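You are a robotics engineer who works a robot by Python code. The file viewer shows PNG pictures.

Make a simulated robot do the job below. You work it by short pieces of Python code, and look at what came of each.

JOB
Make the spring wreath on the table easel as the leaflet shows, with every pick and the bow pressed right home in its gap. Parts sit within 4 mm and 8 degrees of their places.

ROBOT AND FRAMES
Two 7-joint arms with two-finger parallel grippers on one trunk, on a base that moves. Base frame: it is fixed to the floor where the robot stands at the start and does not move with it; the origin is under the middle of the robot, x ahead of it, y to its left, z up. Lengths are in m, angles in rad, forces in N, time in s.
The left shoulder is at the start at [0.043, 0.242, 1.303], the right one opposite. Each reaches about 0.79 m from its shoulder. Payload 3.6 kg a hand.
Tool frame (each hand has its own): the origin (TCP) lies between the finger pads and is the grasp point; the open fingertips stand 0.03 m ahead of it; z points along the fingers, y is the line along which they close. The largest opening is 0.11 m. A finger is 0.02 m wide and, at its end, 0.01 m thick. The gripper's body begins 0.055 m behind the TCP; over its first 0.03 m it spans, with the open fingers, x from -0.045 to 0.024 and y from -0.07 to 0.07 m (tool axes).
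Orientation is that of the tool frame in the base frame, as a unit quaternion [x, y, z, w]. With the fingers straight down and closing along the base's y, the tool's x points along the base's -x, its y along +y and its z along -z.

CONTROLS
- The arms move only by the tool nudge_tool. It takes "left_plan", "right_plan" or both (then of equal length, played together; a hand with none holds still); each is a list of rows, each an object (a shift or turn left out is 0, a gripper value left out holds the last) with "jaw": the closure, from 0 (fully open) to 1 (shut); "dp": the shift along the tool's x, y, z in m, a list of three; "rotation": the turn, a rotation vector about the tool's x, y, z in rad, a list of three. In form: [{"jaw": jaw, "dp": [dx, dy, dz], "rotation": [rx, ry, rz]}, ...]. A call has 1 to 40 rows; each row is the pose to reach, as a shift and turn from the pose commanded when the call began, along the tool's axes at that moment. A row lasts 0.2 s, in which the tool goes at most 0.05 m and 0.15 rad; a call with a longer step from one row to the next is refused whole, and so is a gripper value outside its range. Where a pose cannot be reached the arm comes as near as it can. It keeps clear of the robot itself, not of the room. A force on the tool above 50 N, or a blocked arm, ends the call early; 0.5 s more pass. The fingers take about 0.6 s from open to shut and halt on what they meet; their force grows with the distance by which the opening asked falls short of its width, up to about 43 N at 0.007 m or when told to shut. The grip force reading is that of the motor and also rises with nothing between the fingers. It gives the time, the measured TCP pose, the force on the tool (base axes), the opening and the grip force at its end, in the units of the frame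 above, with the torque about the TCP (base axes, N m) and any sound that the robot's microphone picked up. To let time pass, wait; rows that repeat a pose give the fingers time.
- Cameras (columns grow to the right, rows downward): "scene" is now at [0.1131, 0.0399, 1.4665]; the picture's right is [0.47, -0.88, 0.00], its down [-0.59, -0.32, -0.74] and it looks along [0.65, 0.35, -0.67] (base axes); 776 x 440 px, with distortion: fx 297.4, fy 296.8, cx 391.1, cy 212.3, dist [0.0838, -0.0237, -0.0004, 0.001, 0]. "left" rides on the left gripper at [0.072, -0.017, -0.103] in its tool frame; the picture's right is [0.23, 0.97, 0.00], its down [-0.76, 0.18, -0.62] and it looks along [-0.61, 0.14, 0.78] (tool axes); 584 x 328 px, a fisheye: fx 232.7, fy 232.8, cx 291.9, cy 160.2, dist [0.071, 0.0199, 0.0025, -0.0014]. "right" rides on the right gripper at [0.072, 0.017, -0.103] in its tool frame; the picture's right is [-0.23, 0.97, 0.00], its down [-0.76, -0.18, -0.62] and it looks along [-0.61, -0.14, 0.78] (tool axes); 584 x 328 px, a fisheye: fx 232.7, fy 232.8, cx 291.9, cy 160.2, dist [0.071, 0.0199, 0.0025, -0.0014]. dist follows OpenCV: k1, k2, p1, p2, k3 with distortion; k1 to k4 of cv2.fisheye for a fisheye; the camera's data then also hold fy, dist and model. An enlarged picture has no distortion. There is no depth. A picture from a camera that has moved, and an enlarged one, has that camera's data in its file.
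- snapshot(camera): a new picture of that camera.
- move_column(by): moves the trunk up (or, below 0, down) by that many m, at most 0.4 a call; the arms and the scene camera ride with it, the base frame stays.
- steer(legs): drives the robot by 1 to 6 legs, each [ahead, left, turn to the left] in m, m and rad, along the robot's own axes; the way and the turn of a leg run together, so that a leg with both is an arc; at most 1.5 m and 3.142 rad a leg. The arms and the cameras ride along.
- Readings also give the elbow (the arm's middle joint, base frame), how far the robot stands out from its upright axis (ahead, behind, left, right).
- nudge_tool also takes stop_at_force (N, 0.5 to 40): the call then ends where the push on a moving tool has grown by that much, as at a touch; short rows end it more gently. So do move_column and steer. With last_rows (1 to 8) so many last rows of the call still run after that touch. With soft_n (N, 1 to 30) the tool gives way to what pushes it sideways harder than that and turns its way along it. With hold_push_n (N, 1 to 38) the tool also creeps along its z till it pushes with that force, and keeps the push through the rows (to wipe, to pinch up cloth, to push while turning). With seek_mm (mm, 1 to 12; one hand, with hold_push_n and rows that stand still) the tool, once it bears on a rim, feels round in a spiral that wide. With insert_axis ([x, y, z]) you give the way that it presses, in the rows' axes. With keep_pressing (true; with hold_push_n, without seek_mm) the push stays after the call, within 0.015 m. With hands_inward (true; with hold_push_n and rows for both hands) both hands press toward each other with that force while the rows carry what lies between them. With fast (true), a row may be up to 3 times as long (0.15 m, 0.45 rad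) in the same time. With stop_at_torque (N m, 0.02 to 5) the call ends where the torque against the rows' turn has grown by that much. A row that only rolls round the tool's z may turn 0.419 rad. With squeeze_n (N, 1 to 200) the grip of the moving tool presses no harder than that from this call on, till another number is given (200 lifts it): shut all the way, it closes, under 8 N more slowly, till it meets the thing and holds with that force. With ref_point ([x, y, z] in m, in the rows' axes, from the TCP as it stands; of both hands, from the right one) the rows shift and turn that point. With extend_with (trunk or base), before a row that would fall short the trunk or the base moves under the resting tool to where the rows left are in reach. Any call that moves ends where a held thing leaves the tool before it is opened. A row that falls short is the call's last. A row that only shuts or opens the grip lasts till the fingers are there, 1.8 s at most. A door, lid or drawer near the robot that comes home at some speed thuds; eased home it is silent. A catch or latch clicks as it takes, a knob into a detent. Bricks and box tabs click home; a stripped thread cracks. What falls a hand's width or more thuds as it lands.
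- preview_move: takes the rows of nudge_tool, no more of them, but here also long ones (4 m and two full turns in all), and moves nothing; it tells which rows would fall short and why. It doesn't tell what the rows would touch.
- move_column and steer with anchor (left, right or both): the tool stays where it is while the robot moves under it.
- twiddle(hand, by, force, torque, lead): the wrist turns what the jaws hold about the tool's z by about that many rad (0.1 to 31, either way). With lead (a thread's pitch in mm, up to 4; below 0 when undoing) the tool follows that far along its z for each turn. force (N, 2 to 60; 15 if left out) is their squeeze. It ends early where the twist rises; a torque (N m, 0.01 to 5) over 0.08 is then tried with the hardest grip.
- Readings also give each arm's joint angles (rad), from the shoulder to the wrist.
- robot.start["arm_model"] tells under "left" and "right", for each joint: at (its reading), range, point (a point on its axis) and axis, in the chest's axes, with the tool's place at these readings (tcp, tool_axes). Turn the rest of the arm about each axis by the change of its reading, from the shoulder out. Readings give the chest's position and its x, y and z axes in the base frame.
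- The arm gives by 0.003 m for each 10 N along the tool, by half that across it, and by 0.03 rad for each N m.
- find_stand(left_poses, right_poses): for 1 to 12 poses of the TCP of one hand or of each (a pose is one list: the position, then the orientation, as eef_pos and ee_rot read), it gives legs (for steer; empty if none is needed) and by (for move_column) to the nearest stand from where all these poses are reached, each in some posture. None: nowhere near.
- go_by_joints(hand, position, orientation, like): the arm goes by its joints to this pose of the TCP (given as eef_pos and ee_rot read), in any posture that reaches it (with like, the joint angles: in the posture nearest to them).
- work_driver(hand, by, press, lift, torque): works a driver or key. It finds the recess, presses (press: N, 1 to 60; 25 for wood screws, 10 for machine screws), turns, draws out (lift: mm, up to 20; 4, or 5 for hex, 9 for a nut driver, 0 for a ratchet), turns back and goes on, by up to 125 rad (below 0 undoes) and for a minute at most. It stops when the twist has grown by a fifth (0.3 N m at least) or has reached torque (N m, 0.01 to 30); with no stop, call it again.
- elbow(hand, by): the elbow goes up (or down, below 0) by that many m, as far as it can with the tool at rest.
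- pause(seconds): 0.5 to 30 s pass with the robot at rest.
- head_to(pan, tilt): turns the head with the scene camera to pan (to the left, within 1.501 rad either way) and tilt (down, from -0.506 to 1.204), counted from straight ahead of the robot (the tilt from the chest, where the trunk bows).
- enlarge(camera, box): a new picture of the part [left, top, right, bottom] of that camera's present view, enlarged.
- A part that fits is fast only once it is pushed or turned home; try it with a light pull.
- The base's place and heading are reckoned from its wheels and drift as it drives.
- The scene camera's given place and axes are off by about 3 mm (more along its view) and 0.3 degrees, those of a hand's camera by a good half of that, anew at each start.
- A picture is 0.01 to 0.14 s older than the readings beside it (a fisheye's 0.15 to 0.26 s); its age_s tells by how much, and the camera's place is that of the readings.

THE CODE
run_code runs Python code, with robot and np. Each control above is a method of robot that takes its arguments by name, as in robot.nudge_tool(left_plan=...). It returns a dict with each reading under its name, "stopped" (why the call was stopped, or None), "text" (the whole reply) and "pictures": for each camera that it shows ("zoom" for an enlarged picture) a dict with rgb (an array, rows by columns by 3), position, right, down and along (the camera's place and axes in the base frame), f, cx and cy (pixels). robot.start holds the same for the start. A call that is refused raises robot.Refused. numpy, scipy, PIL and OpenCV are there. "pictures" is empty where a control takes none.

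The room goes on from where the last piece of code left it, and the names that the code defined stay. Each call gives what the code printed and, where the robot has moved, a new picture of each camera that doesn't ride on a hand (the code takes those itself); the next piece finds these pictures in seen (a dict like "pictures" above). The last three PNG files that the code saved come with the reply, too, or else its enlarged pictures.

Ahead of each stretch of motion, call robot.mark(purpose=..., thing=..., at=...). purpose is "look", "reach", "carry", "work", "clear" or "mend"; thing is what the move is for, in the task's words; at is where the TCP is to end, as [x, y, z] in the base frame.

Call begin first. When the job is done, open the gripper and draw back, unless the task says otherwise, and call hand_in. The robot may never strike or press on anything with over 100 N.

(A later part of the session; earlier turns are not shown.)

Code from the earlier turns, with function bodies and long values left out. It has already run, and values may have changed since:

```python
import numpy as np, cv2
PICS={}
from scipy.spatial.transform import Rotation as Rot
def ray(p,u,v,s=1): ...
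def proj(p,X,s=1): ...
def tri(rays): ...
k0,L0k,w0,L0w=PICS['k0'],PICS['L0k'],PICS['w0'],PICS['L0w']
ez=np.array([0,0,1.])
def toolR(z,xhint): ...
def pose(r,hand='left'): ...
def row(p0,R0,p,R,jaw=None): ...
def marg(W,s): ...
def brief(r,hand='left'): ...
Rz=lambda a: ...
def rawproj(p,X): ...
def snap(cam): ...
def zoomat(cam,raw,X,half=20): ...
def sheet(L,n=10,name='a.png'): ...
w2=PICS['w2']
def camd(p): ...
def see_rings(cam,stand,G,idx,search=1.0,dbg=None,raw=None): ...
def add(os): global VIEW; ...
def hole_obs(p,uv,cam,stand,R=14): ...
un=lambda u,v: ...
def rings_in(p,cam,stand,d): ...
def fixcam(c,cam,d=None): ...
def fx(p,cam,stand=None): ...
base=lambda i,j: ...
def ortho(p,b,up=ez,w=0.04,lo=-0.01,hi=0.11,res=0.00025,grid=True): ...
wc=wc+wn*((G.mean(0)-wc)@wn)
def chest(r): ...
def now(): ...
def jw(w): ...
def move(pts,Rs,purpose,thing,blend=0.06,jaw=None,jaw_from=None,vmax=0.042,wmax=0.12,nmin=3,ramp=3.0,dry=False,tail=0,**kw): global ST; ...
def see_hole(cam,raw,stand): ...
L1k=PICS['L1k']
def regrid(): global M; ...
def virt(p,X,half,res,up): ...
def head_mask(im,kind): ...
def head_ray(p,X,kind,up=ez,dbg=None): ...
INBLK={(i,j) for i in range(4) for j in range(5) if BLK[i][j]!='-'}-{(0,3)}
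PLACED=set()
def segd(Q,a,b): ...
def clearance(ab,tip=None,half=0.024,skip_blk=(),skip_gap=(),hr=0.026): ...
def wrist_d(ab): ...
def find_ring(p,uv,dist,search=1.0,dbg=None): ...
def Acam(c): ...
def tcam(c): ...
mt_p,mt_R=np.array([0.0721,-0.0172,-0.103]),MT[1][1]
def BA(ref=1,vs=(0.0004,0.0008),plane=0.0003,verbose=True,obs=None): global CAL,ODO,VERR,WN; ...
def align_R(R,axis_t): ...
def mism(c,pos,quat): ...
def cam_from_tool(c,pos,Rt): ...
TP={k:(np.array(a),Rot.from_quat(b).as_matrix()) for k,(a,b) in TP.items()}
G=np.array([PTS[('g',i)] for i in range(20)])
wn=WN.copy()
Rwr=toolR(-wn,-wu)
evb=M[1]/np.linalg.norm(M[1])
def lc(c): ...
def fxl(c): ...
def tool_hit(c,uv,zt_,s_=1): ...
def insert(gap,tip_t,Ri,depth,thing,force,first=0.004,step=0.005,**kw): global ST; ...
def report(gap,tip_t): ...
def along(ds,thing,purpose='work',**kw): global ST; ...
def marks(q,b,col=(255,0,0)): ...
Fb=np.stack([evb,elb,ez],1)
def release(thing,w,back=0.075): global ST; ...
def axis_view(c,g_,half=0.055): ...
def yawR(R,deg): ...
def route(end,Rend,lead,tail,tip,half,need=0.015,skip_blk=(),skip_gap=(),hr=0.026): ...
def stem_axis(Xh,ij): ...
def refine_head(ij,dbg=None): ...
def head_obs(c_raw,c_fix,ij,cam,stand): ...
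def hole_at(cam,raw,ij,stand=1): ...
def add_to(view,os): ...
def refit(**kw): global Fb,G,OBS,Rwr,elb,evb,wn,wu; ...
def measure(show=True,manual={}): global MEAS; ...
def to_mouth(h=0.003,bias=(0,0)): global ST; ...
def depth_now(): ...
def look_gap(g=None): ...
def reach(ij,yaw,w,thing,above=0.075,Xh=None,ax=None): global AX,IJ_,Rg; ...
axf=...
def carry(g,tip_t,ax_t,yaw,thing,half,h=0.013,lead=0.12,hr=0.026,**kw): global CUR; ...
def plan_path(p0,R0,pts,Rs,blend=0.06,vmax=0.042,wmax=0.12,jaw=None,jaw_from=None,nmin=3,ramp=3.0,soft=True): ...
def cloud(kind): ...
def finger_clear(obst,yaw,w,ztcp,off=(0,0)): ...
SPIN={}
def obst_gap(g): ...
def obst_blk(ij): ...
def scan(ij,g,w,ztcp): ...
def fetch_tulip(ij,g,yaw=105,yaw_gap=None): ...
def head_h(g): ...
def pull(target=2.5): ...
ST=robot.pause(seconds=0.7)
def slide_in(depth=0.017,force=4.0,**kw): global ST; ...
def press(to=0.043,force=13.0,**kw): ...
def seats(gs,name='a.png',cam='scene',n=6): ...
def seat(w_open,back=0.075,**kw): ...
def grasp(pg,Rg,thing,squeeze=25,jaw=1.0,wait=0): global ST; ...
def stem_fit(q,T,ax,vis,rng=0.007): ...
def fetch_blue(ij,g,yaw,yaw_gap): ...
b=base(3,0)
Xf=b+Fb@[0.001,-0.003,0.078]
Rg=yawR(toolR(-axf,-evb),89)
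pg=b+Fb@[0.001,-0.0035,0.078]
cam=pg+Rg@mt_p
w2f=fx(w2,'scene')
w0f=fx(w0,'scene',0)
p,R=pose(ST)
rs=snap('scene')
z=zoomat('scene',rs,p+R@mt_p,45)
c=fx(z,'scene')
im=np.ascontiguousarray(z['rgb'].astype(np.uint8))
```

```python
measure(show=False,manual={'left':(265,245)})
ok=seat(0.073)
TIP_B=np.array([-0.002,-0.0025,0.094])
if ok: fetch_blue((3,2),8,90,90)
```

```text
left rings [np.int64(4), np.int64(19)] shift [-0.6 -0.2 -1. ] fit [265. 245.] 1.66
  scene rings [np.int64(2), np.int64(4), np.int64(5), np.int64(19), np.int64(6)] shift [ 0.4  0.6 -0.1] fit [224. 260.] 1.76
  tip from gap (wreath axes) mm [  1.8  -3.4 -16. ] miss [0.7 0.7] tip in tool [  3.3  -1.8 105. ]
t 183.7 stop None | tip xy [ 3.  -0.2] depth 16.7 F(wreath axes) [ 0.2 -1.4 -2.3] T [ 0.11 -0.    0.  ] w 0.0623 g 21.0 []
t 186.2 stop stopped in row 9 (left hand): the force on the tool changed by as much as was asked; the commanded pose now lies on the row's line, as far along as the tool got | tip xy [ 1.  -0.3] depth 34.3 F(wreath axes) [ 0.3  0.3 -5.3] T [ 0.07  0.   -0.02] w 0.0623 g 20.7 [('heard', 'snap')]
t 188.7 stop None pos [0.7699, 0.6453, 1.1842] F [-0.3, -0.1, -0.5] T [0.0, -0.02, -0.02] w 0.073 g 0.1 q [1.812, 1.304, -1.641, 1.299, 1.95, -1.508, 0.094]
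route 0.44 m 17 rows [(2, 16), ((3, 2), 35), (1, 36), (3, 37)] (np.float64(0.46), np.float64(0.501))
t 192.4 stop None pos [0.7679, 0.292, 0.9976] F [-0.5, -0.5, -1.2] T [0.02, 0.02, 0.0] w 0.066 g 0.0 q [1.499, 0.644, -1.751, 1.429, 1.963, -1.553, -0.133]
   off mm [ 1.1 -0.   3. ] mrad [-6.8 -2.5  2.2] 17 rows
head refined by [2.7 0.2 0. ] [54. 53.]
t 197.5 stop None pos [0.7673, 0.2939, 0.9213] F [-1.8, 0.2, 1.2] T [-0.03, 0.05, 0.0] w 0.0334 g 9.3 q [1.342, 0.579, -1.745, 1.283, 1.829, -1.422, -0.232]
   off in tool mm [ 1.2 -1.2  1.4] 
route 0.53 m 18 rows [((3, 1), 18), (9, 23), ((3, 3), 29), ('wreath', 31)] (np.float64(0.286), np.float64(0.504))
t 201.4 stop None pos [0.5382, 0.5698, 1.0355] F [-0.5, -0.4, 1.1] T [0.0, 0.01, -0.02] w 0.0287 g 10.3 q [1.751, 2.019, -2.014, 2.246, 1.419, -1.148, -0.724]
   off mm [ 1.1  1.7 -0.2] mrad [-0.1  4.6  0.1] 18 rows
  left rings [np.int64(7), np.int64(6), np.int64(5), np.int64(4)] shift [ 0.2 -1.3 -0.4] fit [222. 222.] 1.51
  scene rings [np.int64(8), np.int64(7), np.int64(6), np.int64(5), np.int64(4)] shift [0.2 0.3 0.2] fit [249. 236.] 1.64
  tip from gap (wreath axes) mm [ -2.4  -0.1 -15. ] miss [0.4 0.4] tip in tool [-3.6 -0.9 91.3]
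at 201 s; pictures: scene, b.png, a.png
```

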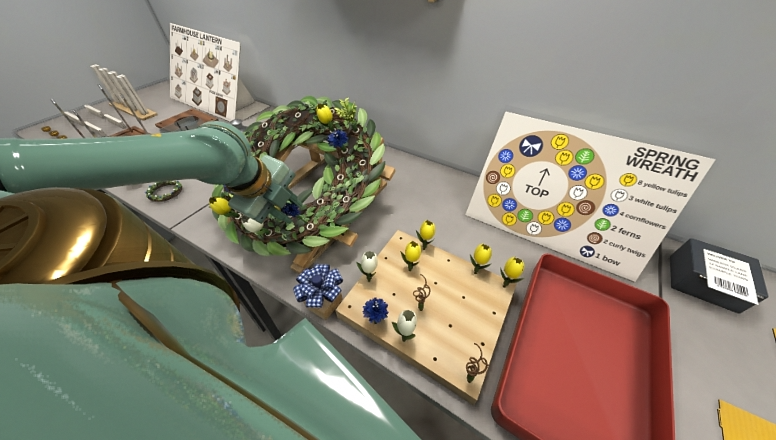

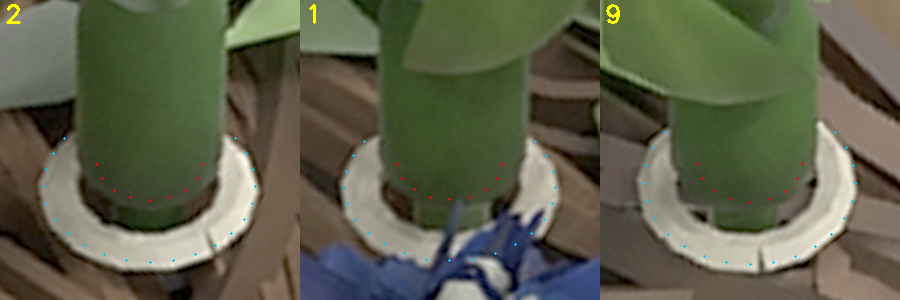

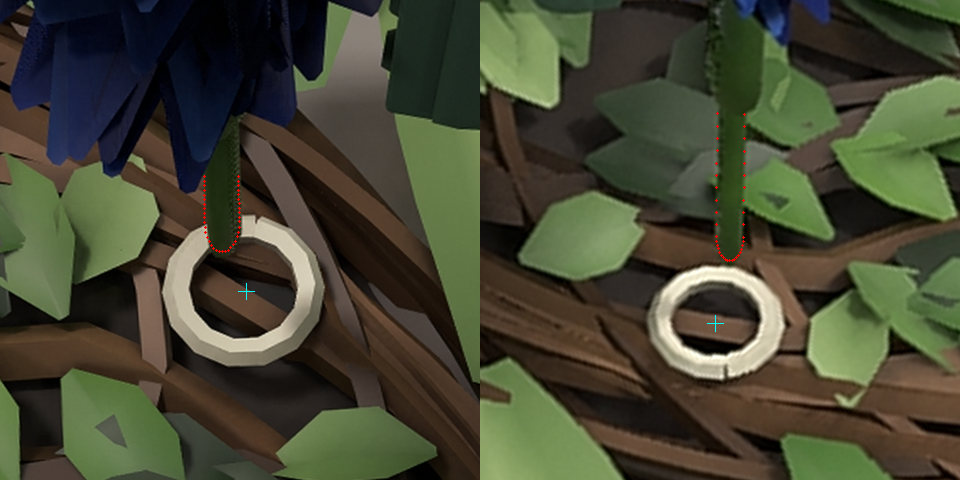

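```python
ok=seat(0.062,back=0.08,squeeze_n=18)
scan((3,3),7,0.05,0.079);scan((1,0),5,0.05,0.079);scan((3,4),4,0.05,0.079)
if ok and finger_clear(obst_gap(7),105,0.048,0.079)>0.004: fetch_tulip((3,3),7)
```

```text
t 203.2 stop None | tip xy [ 0.8 -3.1] depth 16.8 F(wreath axes) [-0.4  0.6  0.2] T [ 0.    0.1  -0.02] w 0.0287 g 11.2 []
t 205.3 stop stopped in row 8 (left hand): the force on the tool changed by as much as was asked; the commanded pose now lies on the row's line, as far along as the tool got | tip xy [ 0.1 -3.2] depth 32.1 F(wreath axes) [ 1.4  0.1 -4.2] T [ 0.07 -0.01 -0.01] w 0.0267 g 15.2 [('heard', 'snap')]
t 207.9 stop None pos [0.5232, 0.5673, 1.0634] F [0.2, 0.6, -0.1] T [-0.03, 0.0, 0.01] w 0.0617 g 0.1 q [1.723, 2.098, -1.895, 2.307, 1.525, -1.225, -0.759]
yaw   [0, 15, 30, 45, 60, 75, 90, 105, 120, 135, 150, 165]
block (3, 3) [-2, -1, -1, 9, 18, 25, 32, 34, 26, 16, 8, 5]
gap   7 [27, 22, 14, 5, 2, 4, 2, 4, 10, 17, 15, 19]
yaw   [0, 15, 30, 45, 60, 75, 90, 105, 120, 135, 150, 165]
block (1, 0) [20, 28, 32, 34, 27, 20, 13, 9, 10, 9, 10, 14]
gap   5 [35, 26, 17, 13, 13, 13, 13, 19, 28, 37, 44, 42]
yaw   [0, 15, 30, 45, 60, 75, 90, 105, 120, 135, 150, 165]
block (3, 4) [-2, 5, 8, 16, 26, 34, 32, 25, 18, 9, -1, -1]
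gap   4 [3, 3, 3, 5, 13, 22, 29, 34, 27, 19, 10, 3]
route 0.49 m 17 rows [(8, 22), ((3, 3), 35), (9, 45), ('wreath', 54)] (np.float64(0.278), np.float64(0.512))
t 211.6 stop None pos [0.7834, 0.2241, 1.0] F [0.1, -0.7, 0.2] T [0.0, 0.0, 0.04] w 0.0497 g 0.1 q [1.499, 0.452, -1.737, 1.295, 2.0, -1.593, -0.321]
   off mm [ 1.7 -1.5  0.3] mrad [2.5 0.6 6.3] 17 rows
head refined by [ 1.2 -0.5  0. ] [35. 43.]
t 213.8 stop None pos [0.7822, 0.2248, 0.9346] F [-0.1, -0.5, 1.7] T [-0.01, 0.07, -0.02] w 0.0374 g 21.9 q [1.386, 0.407, -1.763, 1.185, 1.892, -1.456, -0.424]
   off in tool mm [-0.6  0.3  0.1] 
route 0.56 m 19 rows [('wreath', 25), (8, 25), ((3, 1), 26), (9, 35)] (np.float64(0.321), np.float64(0.52))
t 217.9 stop None pos [0.5884, 0.589, 1.0734] F [0.2, 0.7, 0.8] T [0.0, -0.02, 0.02] w 0.0373 g 25.4 q [1.719, 1.895, -1.833, 2.117, 1.595, -1.216, -1.016]
   off mm [-0.1 -0.3  0.4] mrad [0.7 3.1 2. ] 19 rows
  left rings [np.int64(5), np.int64(4)] shift [-0.2  0.4 -0.8] fit [228. 228.] 1.75
  scene rings [np.int64(7), np.int64(6), np.int64(5), np.int64(4)] shift [0.3 0.3 0.1] fit [240. 237.] 1.8
  tip from gap (wreath axes) mm [ -0.2  -0.3 -14.3] miss [0.3 0.3] tip in tool [ -0.1  -3.4 105.2]
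at 218 s; pictures: scene, b.png, a.png
```

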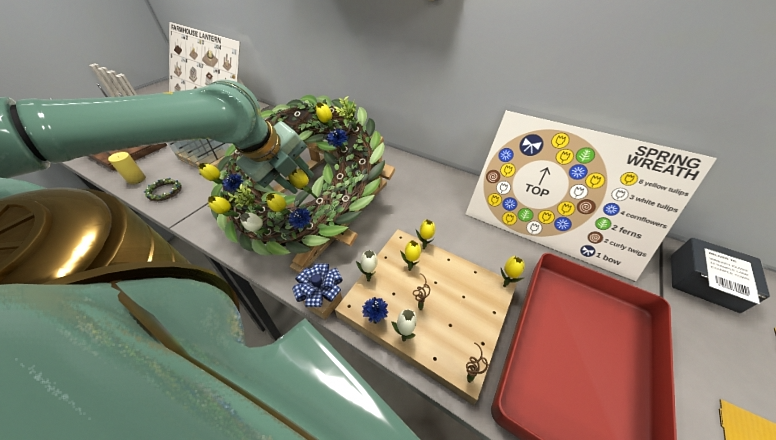

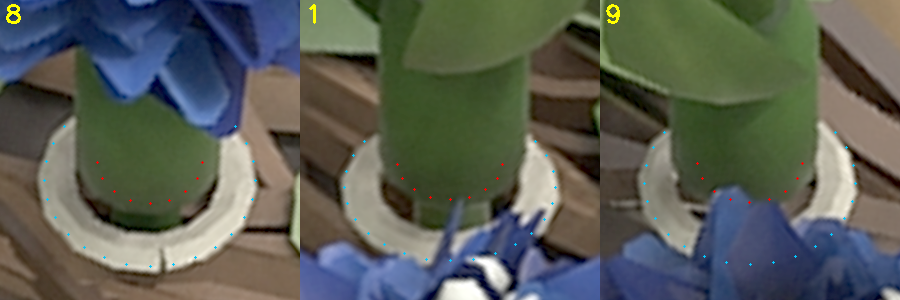

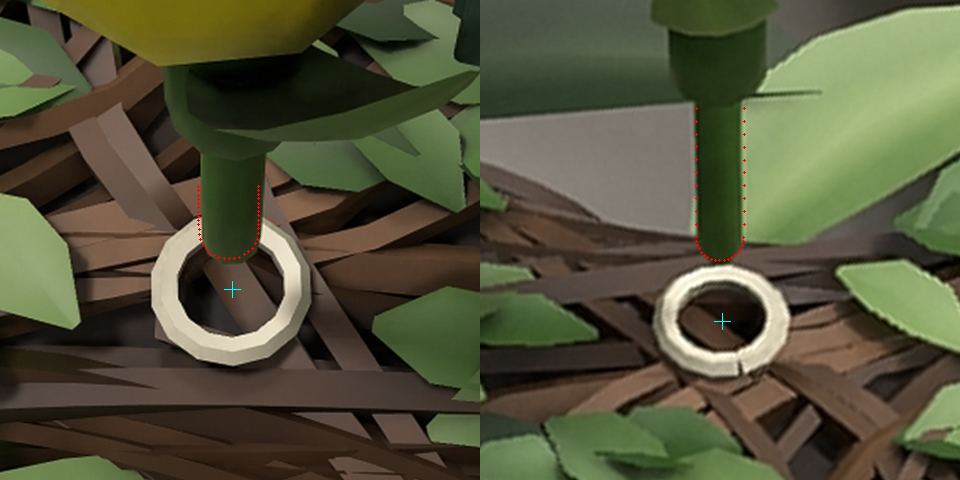

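```python
ok=seat(0.046)
scan((1,0),5,0.05,0.079)
if ok and finger_clear(obst_gap(5),105,0.048,0.079)>0.004: fetch_tulip((1,0),5)
```

```text
t 219.8 stop None | tip xy [-0.3  1.5] depth 16.3 F(wreath axes) [ 0.2 -1.3 -2.4] T [ 0.08  0.02 -0.04] w 0.037 g 24.8 []
t 222.2 stop stopped in row 9 (left hand): the force on the tool changed by as much as was asked; the commanded pose now lies on the row's line, as far along as the tool got | tip xy [1.5 1.7] depth 34.3 F(wreath axes) [ 1.1  0.7 -4.5] T [-0.04  0.18  0.01] w 0.0371 g 23.3 [('heard', 'snap')]
t 224.8 stop None pos [0.5768, 0.5888, 1.0969] F [0.1, -0.9, 0.3] T [0.02, -0.03, 0.01] w 0.0459 g 0.1 q [1.684, 1.943, -1.719, 2.159, 1.677, -1.288, -1.021]
yaw   [0, 15, 30, 45, 60, 75, 90, 105, 120, 135, 150, 165]
block (1, 0) [20, 28, 32, 34, 27, 20, 13, 9, 10, 9, 10, 14]
gap   5 [35, 26, 17, 13, 13, 13, 13, 15, 15, 20, 29, 39]
route 0.23 m 11 rows [(7, 17), (8, 21), ((1, 0), 34), (9, 37)] (np.float64(0.311), np.float64(0.344))
t 227.1 stop None pos [0.6004, 0.4036, 0.9988] F [-0.4, -0.5, -0.3] T [0.0, 0.0, 0.02] w 0.0499 g 0.1 q [1.4, 1.279, -1.714, 2.117, 1.794, -1.555, -0.33]
   off mm [-1.5  0.  -0.9] mrad [-1.8 -4.6 -6.4] 11 rows
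head refined by [ 0.5 -2.9  0. ] [37. 41.]
t 229.4 stop None pos [0.5998, 0.4018, 0.9347] F [-0.4, -1.1, 1.3] T [-0.03, 0.07, -0.01] w 0.0358 g 24.9 q [1.339, 1.199, -1.836, 2.019, 1.628, -1.367, -0.365]
   off in tool mm [ 1.1 -1.5  0.1] 
route 0.35 m 14 rows [('wreath', 16), ('bow', 25), (7, 34), (3, 35)] (np.float64(0.332), np.float64(0.391))
t 232.4 stop None pos [0.6642, 0.5879, 1.1047] F [0.4, 0.5, 0.0] T [0.01, -0.02, 0.02] w 0.0355 g 24.4 q [1.59, 1.655, -1.607, 1.915, 1.71, -1.295, -0.976]
   off mm [ 3.  -1.9 -0.1] mrad [ 3.9  0.3 -0.3] 14 rows
  left rings [np.int64(4)] shift [-0.1  0.4 -0.3] fit [211. 231.] 1.64
  scene rings [np.int64(5), np.int64(4), np.int64(6), np.int64(17)] shift [0.1 0.2 0.2] fit [257. 227.] 1.72
  tip from gap (wreath axes) mm [ -5.   -2.1 -12.9] miss [0.1 0.1] tip in tool [  0.6  -1.4 105. ]
at 232 s; pictures: scene, b.png, a.png
```

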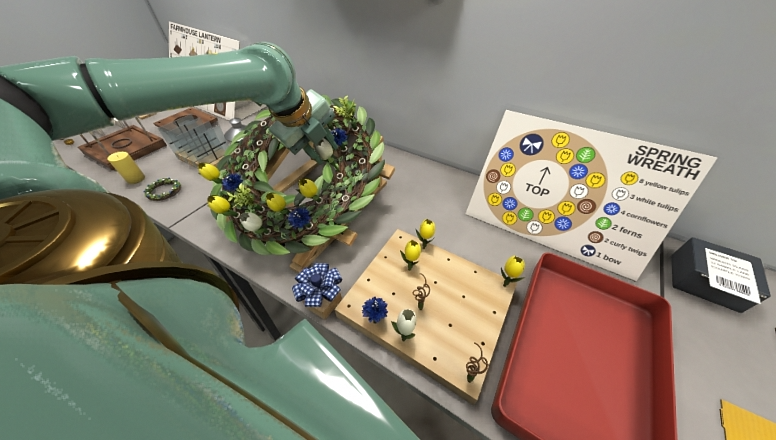

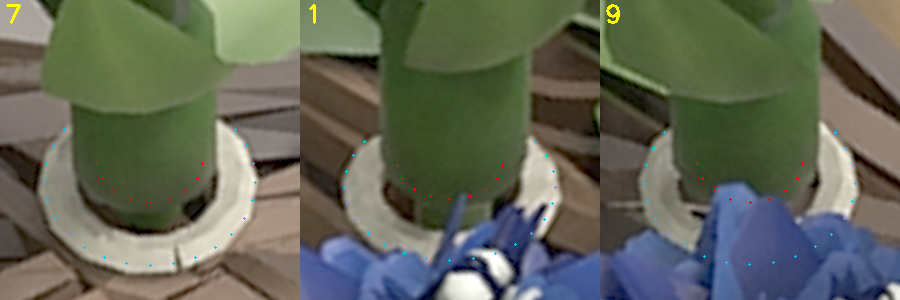

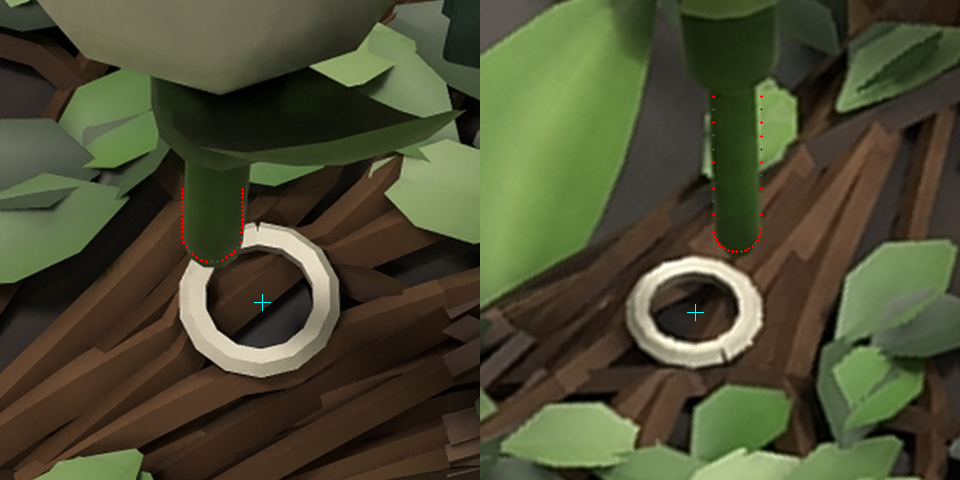

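```python
ok=seat(0.046)
scan((3,4),4,0.05,0.079)
if ok and finger_clear(obst_gap(4),105,0.048,0.079)>0.004: fetch_tulip((3,4),4)
```

```text
t 234.7 stop stopped in row 8 (left hand): the force on the tool changed by as much as was asked; the commanded pose now lies on the row's line, as far along as the tool got | tip xy [2.6 1.4] depth 14.6 F(wreath axes) [1.2 0.2 1. ] T [-0.02  0.12 -0.02] w 0.0346 g 23.8 []
t 236.5 stop stopped in row 6 (left hand): the force on the tool changed by as much as was asked; the commanded pose now lies on the row's line, as far along as the tool got | tip xy [2.9 2.1] depth 20.6 F(wreath axes) [ 2.1  2.5 -3.5] T [-0.19  0.31 -0.  ] w 0.0344 g 24.0 []
no snap or no stop
yaw   [0, 15, 30, 45, 60, 75, 90, 105, 120, 135, 150, 165]
block (3, 4) [134, 133, 135, 141, 150, 150, 144, 141, 139, 138, 134, 133]
gap   4 [3, 3, 3, 5, 13, 22, 29, 34, 27, 19, 10, 3]
at 236 s; pictures: scene, a.png
```

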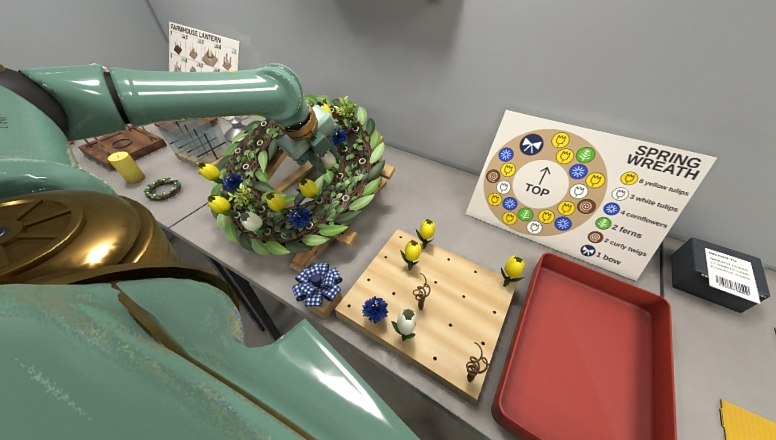

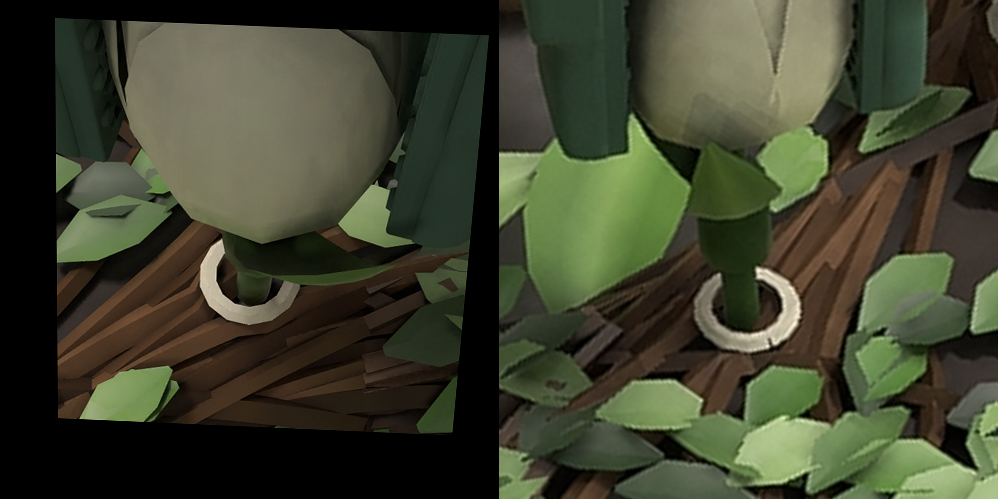

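```python
p0,R0=pose(ST);T0=p0+R0@CUR['tip'];ax_t=np.array([0.006,0.008,1.0]);Ri=align_R(R0,ax_t);print((Rwr.T@Rot.from_matrix(Ri@R0.T).as_rotvec()*1e3).round(1))
sh_=Rwr@np.array([-0.001,-0.0012,0])
rows=[row(p0,R0,T0+sh_-wn*d-Ri@CUR['tip'],Ri) for d in np.arange(0,0.0241,0.003)]
robot.mark(purpose='work',thing='white tulip',at=(G[5]-wn*0.034-Ri@CUR['tip']).tolist());ST=robot.nudge_tool(left_plan=rows,stop_at_force=13.0);report(G[5],CUR['tip']);look_gap()
```

```text
[ 6.6 13.4  0. ]
t 238.6 stop stopped in row 8 (left hand): the force on the tool changed by as much as was asked; the commanded pose now lies on the row's line, as far along as the tool got | tip xy [3.  2.2] depth 33.1 F(wreath axes) [ 2.7  1.7 -2.1] T [-0.14  0.33  0.02] w 0.0345 g 23.9 [('heard', 'snap')]
at 239 s; pictures: scene, a.png
```

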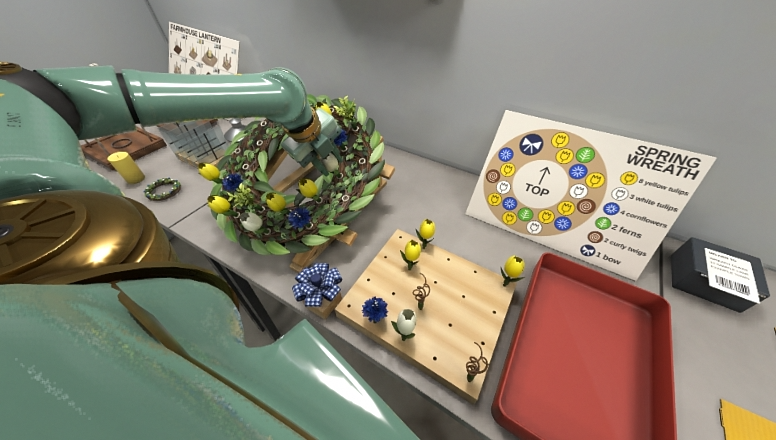

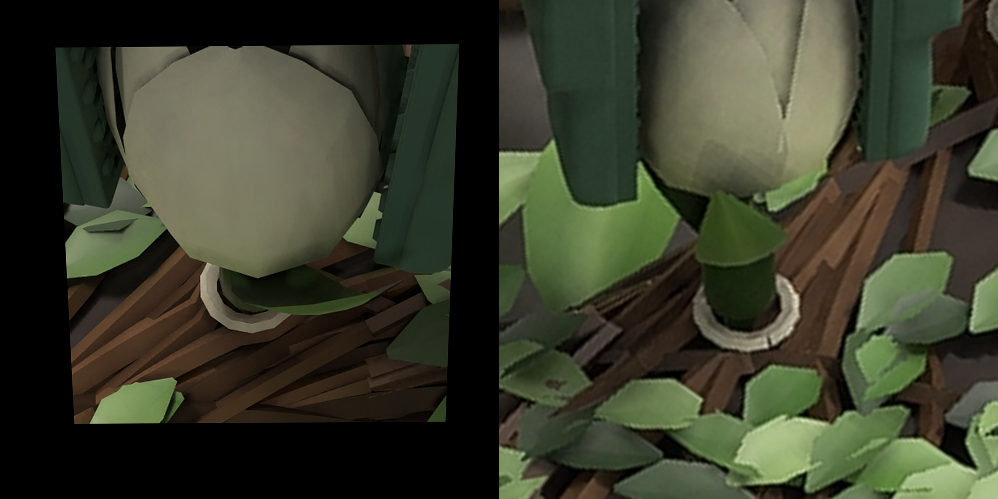

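```python
release('white tulip',0.046);PLACED.add(5);seats([5,7,1,3,2,10],'b.png')
rs=snap('scene');sheet([axis_view(fx(zoomat('scene',rs,G[g_]+wn*0.045,36),'scene'),g_) for g_ in (5,7)],2)
```

```text
t 240.2 stop None pos [0.6492, 0.5893, 1.1267] F [-0.4, 0.3, 0.4] T [0.0, 0.02, -0.01] w 0.0462 g 0.2 q [1.56, 1.703, -1.513, 1.953, 1.789, -1.374, -0.977]
at 240 s; pictures: scene, b.png, a.png
```

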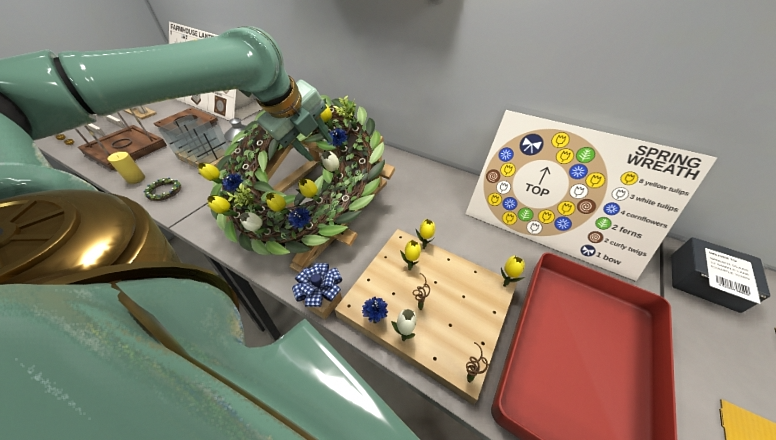

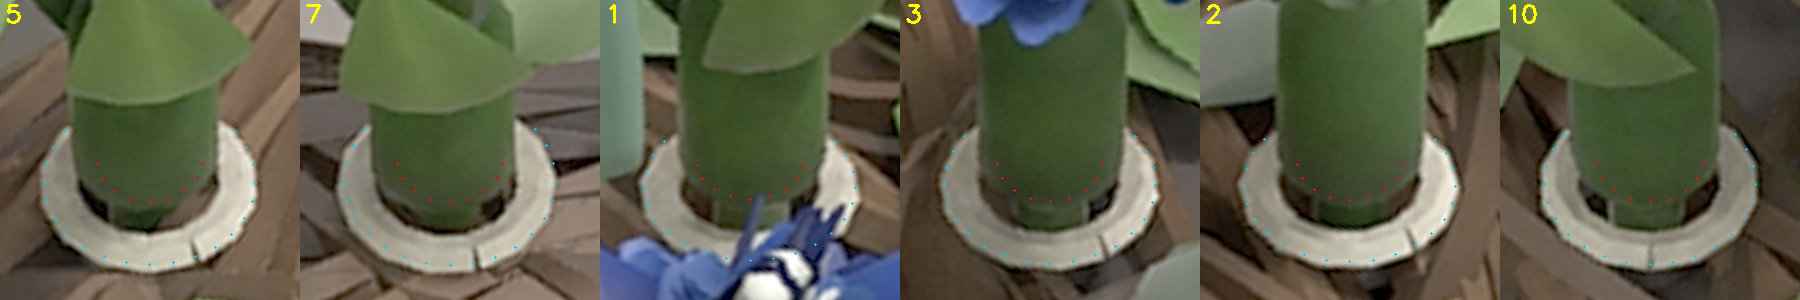

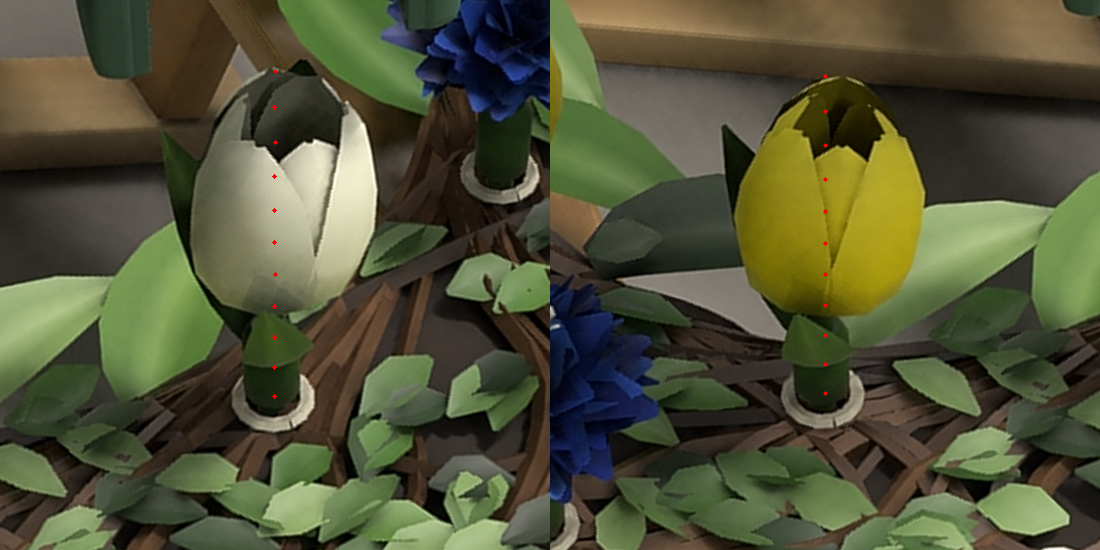

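```python
def slide_in(depth=0.017,force=4.0,**kw):
    global ST
    g=CUR['g'];CUR['tip']=MEAS['tip'];p0,R0=pose(ST);h0_=-MEAS['rel'][2];lat=((G[g]+wn*h0_)-(p0+R0@CUR['tip']))*0.85;n=max(1,int(np.ceil(np.linalg.norm(lat)/0.004)))
    hm=min(h0_,max(0.004,h0_-0.002*n));rows=[row(p0,R0,p0+lat*(k+1)/n-wn*(h0_-hm)*(k+1)/n,R0) for k in range(n)]
    m=int(np.ceil((hm+depth)/0.005));rows+=[row(p0,R0,p0+lat-wn*(h0_-h),R0) for h in np.linspace(hm,-depth,m+1)[1:]]
    robot.mark(purpose='work',thing=CUR['thing'],at=(G[g]-wn*depth-R0@CUR['tip']).tolist());ST=robot.nudge_tool(left_plan=rows,stop_at_force=force,**kw);report(G[g],CUR['tip'])
    return ST['stopped'] is None or depth_now()>0.012
AX_T=np.array([0.004,-0.012,1.0]);TIP_T=np.array([0.0,-0.0035,0.1058])
scan((3,4),4,0.05,0.079)
if finger_clear(obst_gap(4),105,0.048,0.079)>0.004: fetch_tulip((3,4),4)
```

```text
yaw   [0, 15, 30, 45, 60, 75, 90, 105, 120, 135, 150, 165]
block (3, 4) [134, 133, 135, 141, 150, 150, 144, 141, 139, 138, 134, 133]
gap   4 [3, 3, 3, 5, 13, 16, 6, 2, 4, 2, 5, 3]
at 240 s; pictures: none, as the robot has not moved
```

```python
fetch_tulip((3,4),4,105,80)
```

```text
route 0.52 m 17 rows [(5, 16), (7, 35), ((3, 4), 36), (3, 39)] (np.float64(0.367), np.float64(0.535))
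t 243.8 stop None pos [0.7904, 0.1564, 1.0014] F [-0.5, -0.7, 0.0] T [-0.01, 0.02, -0.01] w 0.0504 g 0.1 q [1.419, 0.271, -1.571, 1.15, 1.953, -1.726, -0.241]
   off mm [-2.1 -2.8  1.7] mrad [-6.5  2.6 -3.6] 17 rows
head refined by [ 0.4 -1.2  0. ] [36. 39.]
t 246.4 stop None pos [0.7947, 0.1604, 0.9359] F [0.4, -0.6, 1.6] T [0.0, 0.07, 0.03] w 0.0372 g 25.3 q [1.312, 0.215, -1.604, 1.005, 1.841, -1.592, -0.365]
   off in tool mm [ 2.7  2.3 -1.2] 
route 0.56 m 19 rows [('wreath', 22), (5, 27), (3, 30), ((3, 1), 39)] (np.float64(0.399), np.float64(0.547))
t 250.5 stop None pos [0.7146, 0.5669, 1.1242] F [0.7, 0.0, 0.1] T [-0.02, -0.02, 0.02] w 0.0372 g 24.9 q [1.491, 1.485, -1.431, 1.799, 1.745, -1.4, -0.457]
   off mm [-4.6 -0.5 -4. ] mrad [-7.7 -7.4  1.1] 19 rows
  left rings [np.int64(6)] shift [ 0.   0.4 -0.1] fit [231. 203.] 1.55
  scene rings [np.int64(6), np.int64(19), np.int64(17), np.int64(15)] shift [-0.  -0.1  0.3] fit [252. 236.] 1.75
  tip from gap (wreath axes) mm [  3.4  -2.4 -13.3] miss [0.7 0.7] tip in tool [ -2.3  -2.  103.7]
at 250 s; pictures: scene, a.png
```

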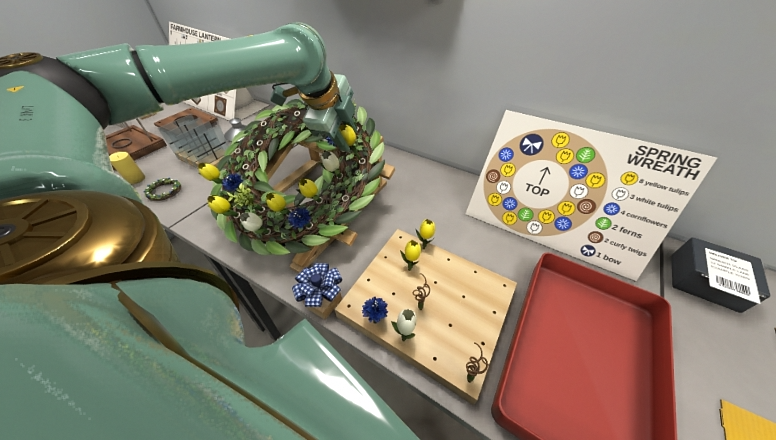

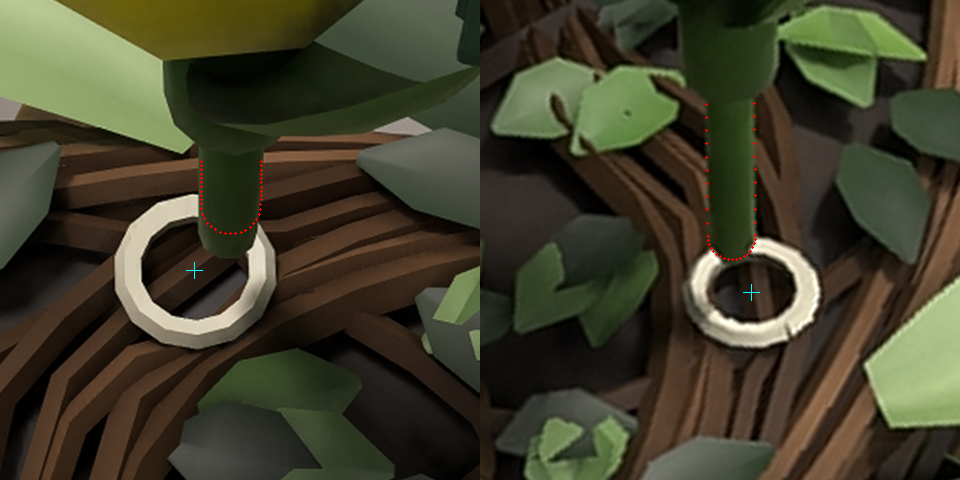

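```python
measure(show=False,manual={'left':(227,228)})
ok=seat(0.047)
scan((0,4),6,0.055,0.07)
b=base(0,4);rs=snap('scene');X=b+ez*0.06
c5=fixcam(cam_from_tool(L1k,*TP[5]),'left');b2_=base(1,2)
QT=[virt(fx(zoomat('scene',rs,X,36),'scene'),X,0.05,0.0002,ez),virt(fx(PICS['k1_1'],'scene',0),X,0.05,0.0002,ez),virt(c5,b2_+ez*0.06,0.05,0.0002,ez),virt(fixcam(cam_from_tool(L0k,*TP[2]),'left'),b2_+ez*0.06,0.05,0.0002,ez)]
sheet([marks(q,bb) for q,bb in zip(QT,(b,b,b2_,b2_))],4)
```

```text
left rings [np.int64(6)] shift [ 0.   0.4 -0.1] fit [227. 228.] 1.56
  scene rings [np.int64(6), np.int64(19), np.int64(17), np.int64(15)] shift [-0.  -0.1  0.3] fit [251. 235.] 1.75
  tip from gap (wreath axes) mm [  3.6  -0.8 -11.1] miss [0. 0.] tip in tool [ -0.5  -1.9 106. ]
t 252.4 stop None | tip xy [ 0.3 -0.6] depth 14.9 F(wreath axes) [-0.5 -0.6 -1.7] T [ 0.05 -0.07 -0.02] w 0.037 g 24.5 []
t 255.0 stop stopped in row 10 (left hand): the force on the tool changed by as much as was asked; the commanded pose now lies on the row's line, as far along as the tool got | tip xy [ 1.4 -1.9] depth 34.4 F(wreath axes) [ 2.4  0.3 -7. ] T [0.04 0.19 0.02] w 0.0369 g 24.2 [('heard', 'snap')]
t 257.4 stop None pos [0.7077, 0.5668, 1.1493] F [0.4, 1.0, -0.3] T [-0.01, 0.01, 0.0] w 0.0466 g 0.1 q [1.499, 1.504, -1.367, 1.827, 1.803, -1.497, -0.424]
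yaw   [0, 15, 30, 45, 60, 75, 90, 105, 120, 135, 150, 165]
block (0, 4) [64, 63, 67, 75, 86, 95, 98, 90, 79, 69, 64, 63]
gap   6 [3, 10, 4, -3, -3, -3, 7, 8, 5, 1, 2, 1]
at 257 s; pictures: scene, b.png, a.png
```

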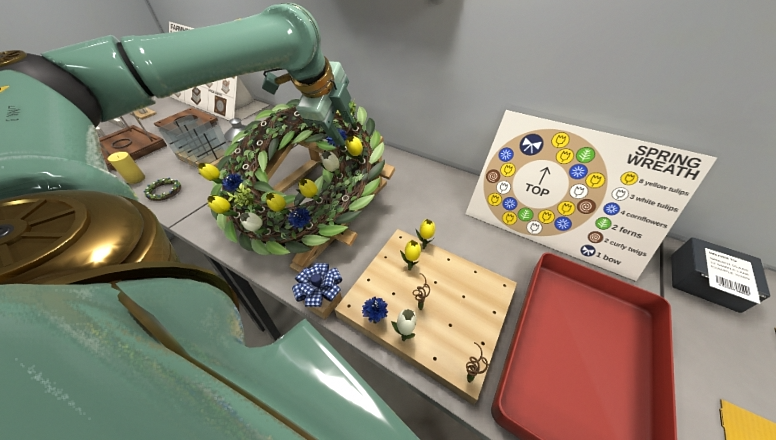

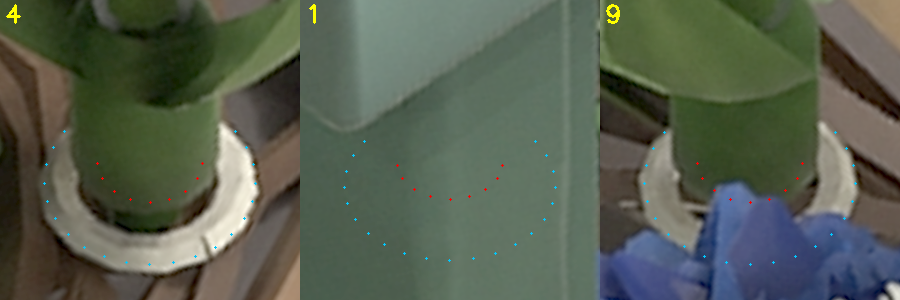

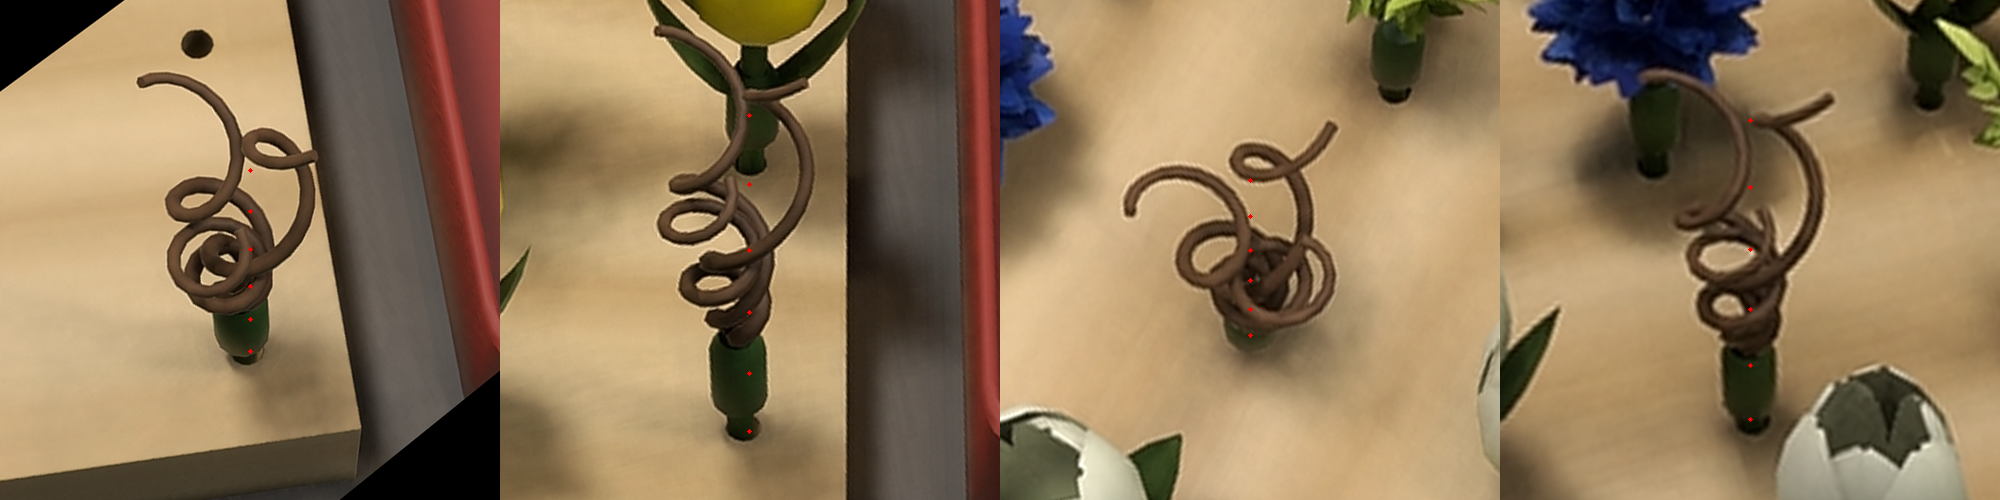

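```python
Xt=b+Fb@[0.002,0.002,0.08]
if reach((0,4),100,0.066,'curly twig',above=0.072,Xh=Xt,ax=ez):
    rl=snap('left');zf=zoomat('left',rl,b+ez*0.06,70);qh=virt(fxl(zf),X,0.05,0.0002,ez)
    def brown(im):
        im=cv2.GaussianBlur(im,(0,0),1).astype(np.float32)+1;R_,G_,B_=im[...,0],im[...,1],im[...,2]
        return ((G_/R_<0.78)&(G_/R_>0.5)&(B_/R_>0.3)&(R_<150)).astype(np.uint8)
    QS=[QT[0],QT[1],qh];sheet([q['rgb'] for q in QS]+[np.repeat(brown(q['rgb'])[...,None]*255,3,2) for q in QS],3)
```

```text
route 0.51 m 17 rows [(4, 16), (5, 27), (3, 42), ((0, 4), 46)] (np.float64(0.292), np.float64(0.386))
t 261.1 stop None pos [0.5638, 0.1229, 1.0099] F [0.3, 0.2, -0.6] T [0.01, 0.01, 0.01] w 0.0658 g 0.0 q [1.375, 0.426, -1.677, 2.117, 1.833, -1.829, 0.714]
   off mm [-2.4 -0.9  2.2] mrad [-2.8 -2.8 -7.4] 17 rows
at 261 s; pictures: scene, a.png
```

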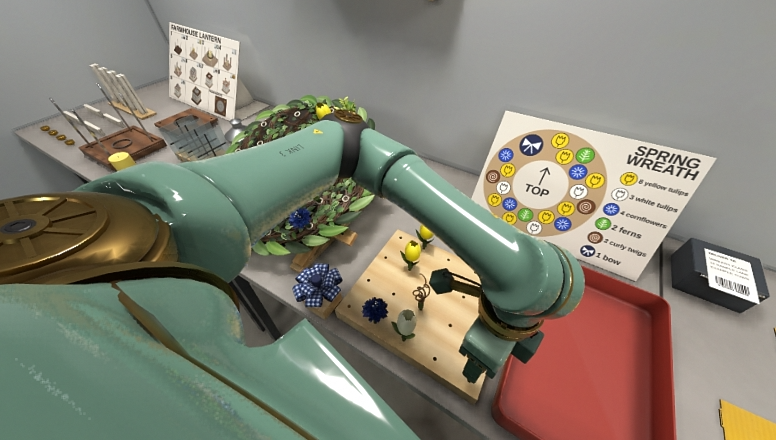

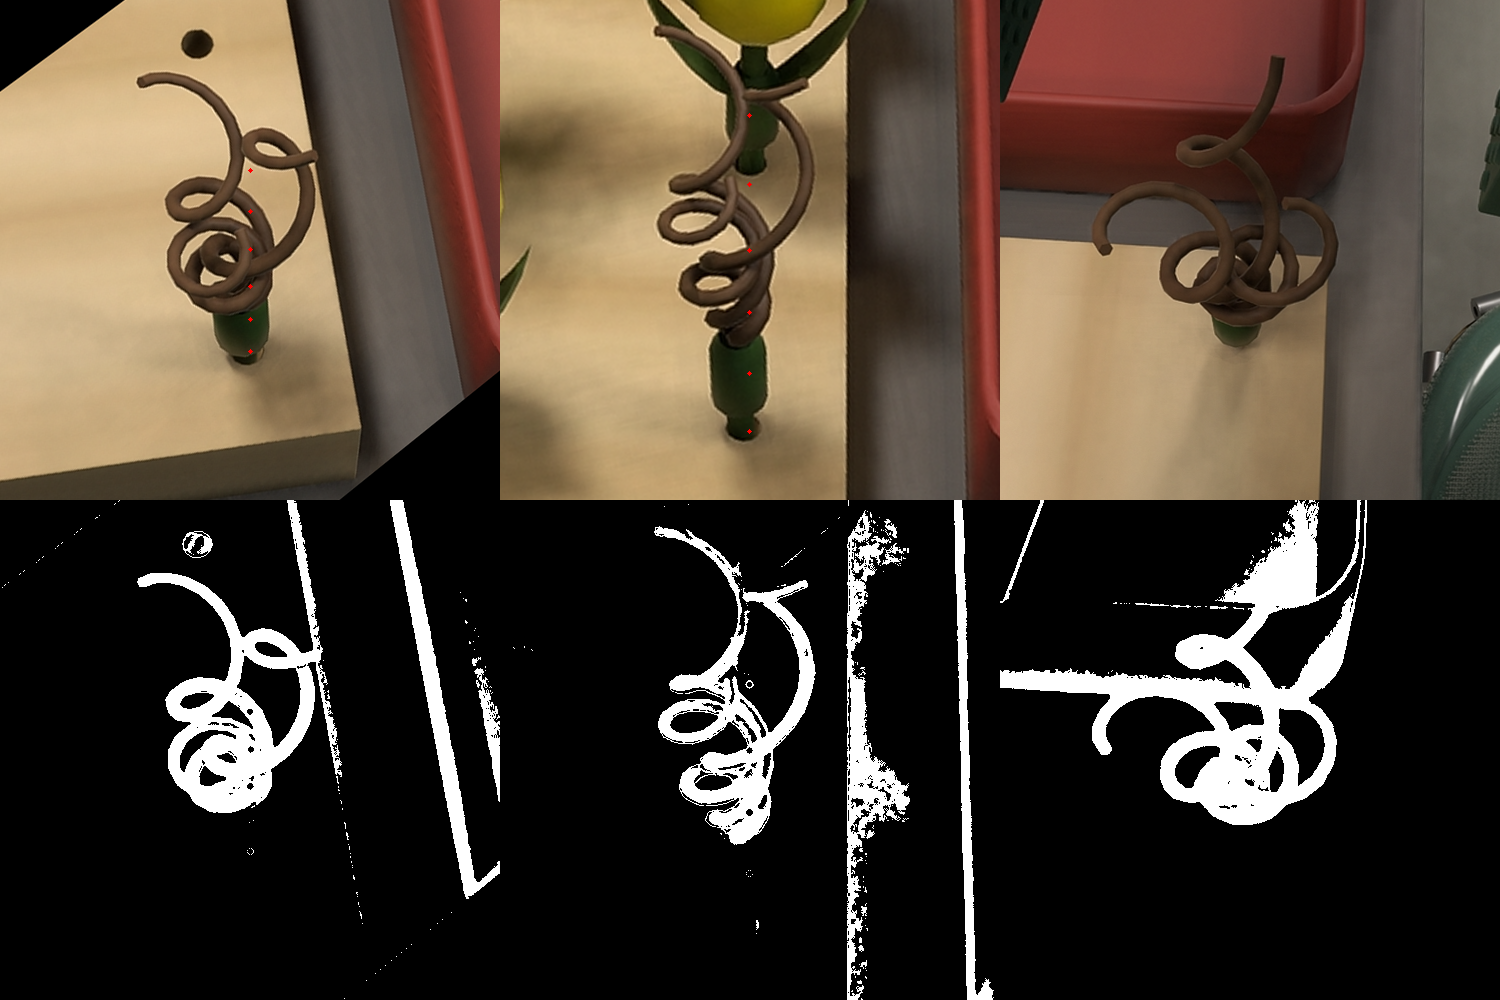

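```python
ends=[[(141,81),(159,33),(105,249)],[(315,156),(305,84),(278,60)]]
Es=[tri([ray(q,*uv) for q,uv in zip(QS,e_)]) for e_ in ends];print([((Fb.T@(x-b)*1e3).round(1),(e*1e3).round(1)) for x,e in Es])
QC=[]
for k,q in enumerate(QS):
    off=np.mean([np.array(e_[k])-proj(q,x[0]) for e_,x in zip(ends,Es)],0);QC.append(dict(q,cx=q['cx']+off[0],cy=q['cy']+off[1]))
gx,gy,gz=np.meshgrid(np.arange(-35,35,0.7),np.arange(-35,35,0.7),np.arange(30,112,0.7),indexing='ij');V=np.stack([gx.ravel(),gy.ravel(),gz.ravel()],1);Wd=b+V@Fb.T/1e3;keep=np.ones(len(V),bool)
for q in QC:
    m=cv2.dilate(cv2.morphologyEx(brown(q['rgb']),cv2.MORPH_CLOSE,np.ones((5,5),np.uint8)),np.ones((3,3),np.uint8));uv=np.round(proj(q,Wd)).astype(int);ok_=(uv>=0).all(1)&(uv<500).all(1);uv=np.clip(uv,0,499);keep&=ok_&(m[uv[:,1],uv[:,0]]>0)
TW=V[keep];print(len(TW))
def plot(a,bb,cidx):
    im=np.full((500,500,3),255,np.uint8);o=np.argsort(cidx)
    for u,v,z in zip(a[o],bb[o],TW[o,2]): cv2.circle(im,(int(250+u*5),int(v)),2,tuple(int(x) for x in cv2.applyColorMap(np.uint8([[(z-30)*3.1]]),cv2.COLORMAP_JET)[0,0][::-1]),-1)
    for k in range(-4,5): cv2.line(im,(250+50*k,0),(250+50*k,500),(0,0,0) if k==0 else (200,200,200),1)
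    for k in range(0,10): cv2.line(im,(0,50*k),(500,50*k),(200,200,200),1)
    return im
sheet([plot(-TW[:,1],250-TW[:,0]*5,TW[:,2]),plot(-TW[:,1],600-TW[:,2]*5,-TW[:,0]),plot(TW[:,0],600-TW[:,2]*5,-TW[:,1])],3)
```

```text
[(array([ 21.3,  17.5, 100.5]), array([0.3, 0.7, 1. ])), (array([ -4.2, -11.1, 113.6]), array([0.6, 0.6, 0.7]))]
50263
at 261 s; pictures: a.png
```

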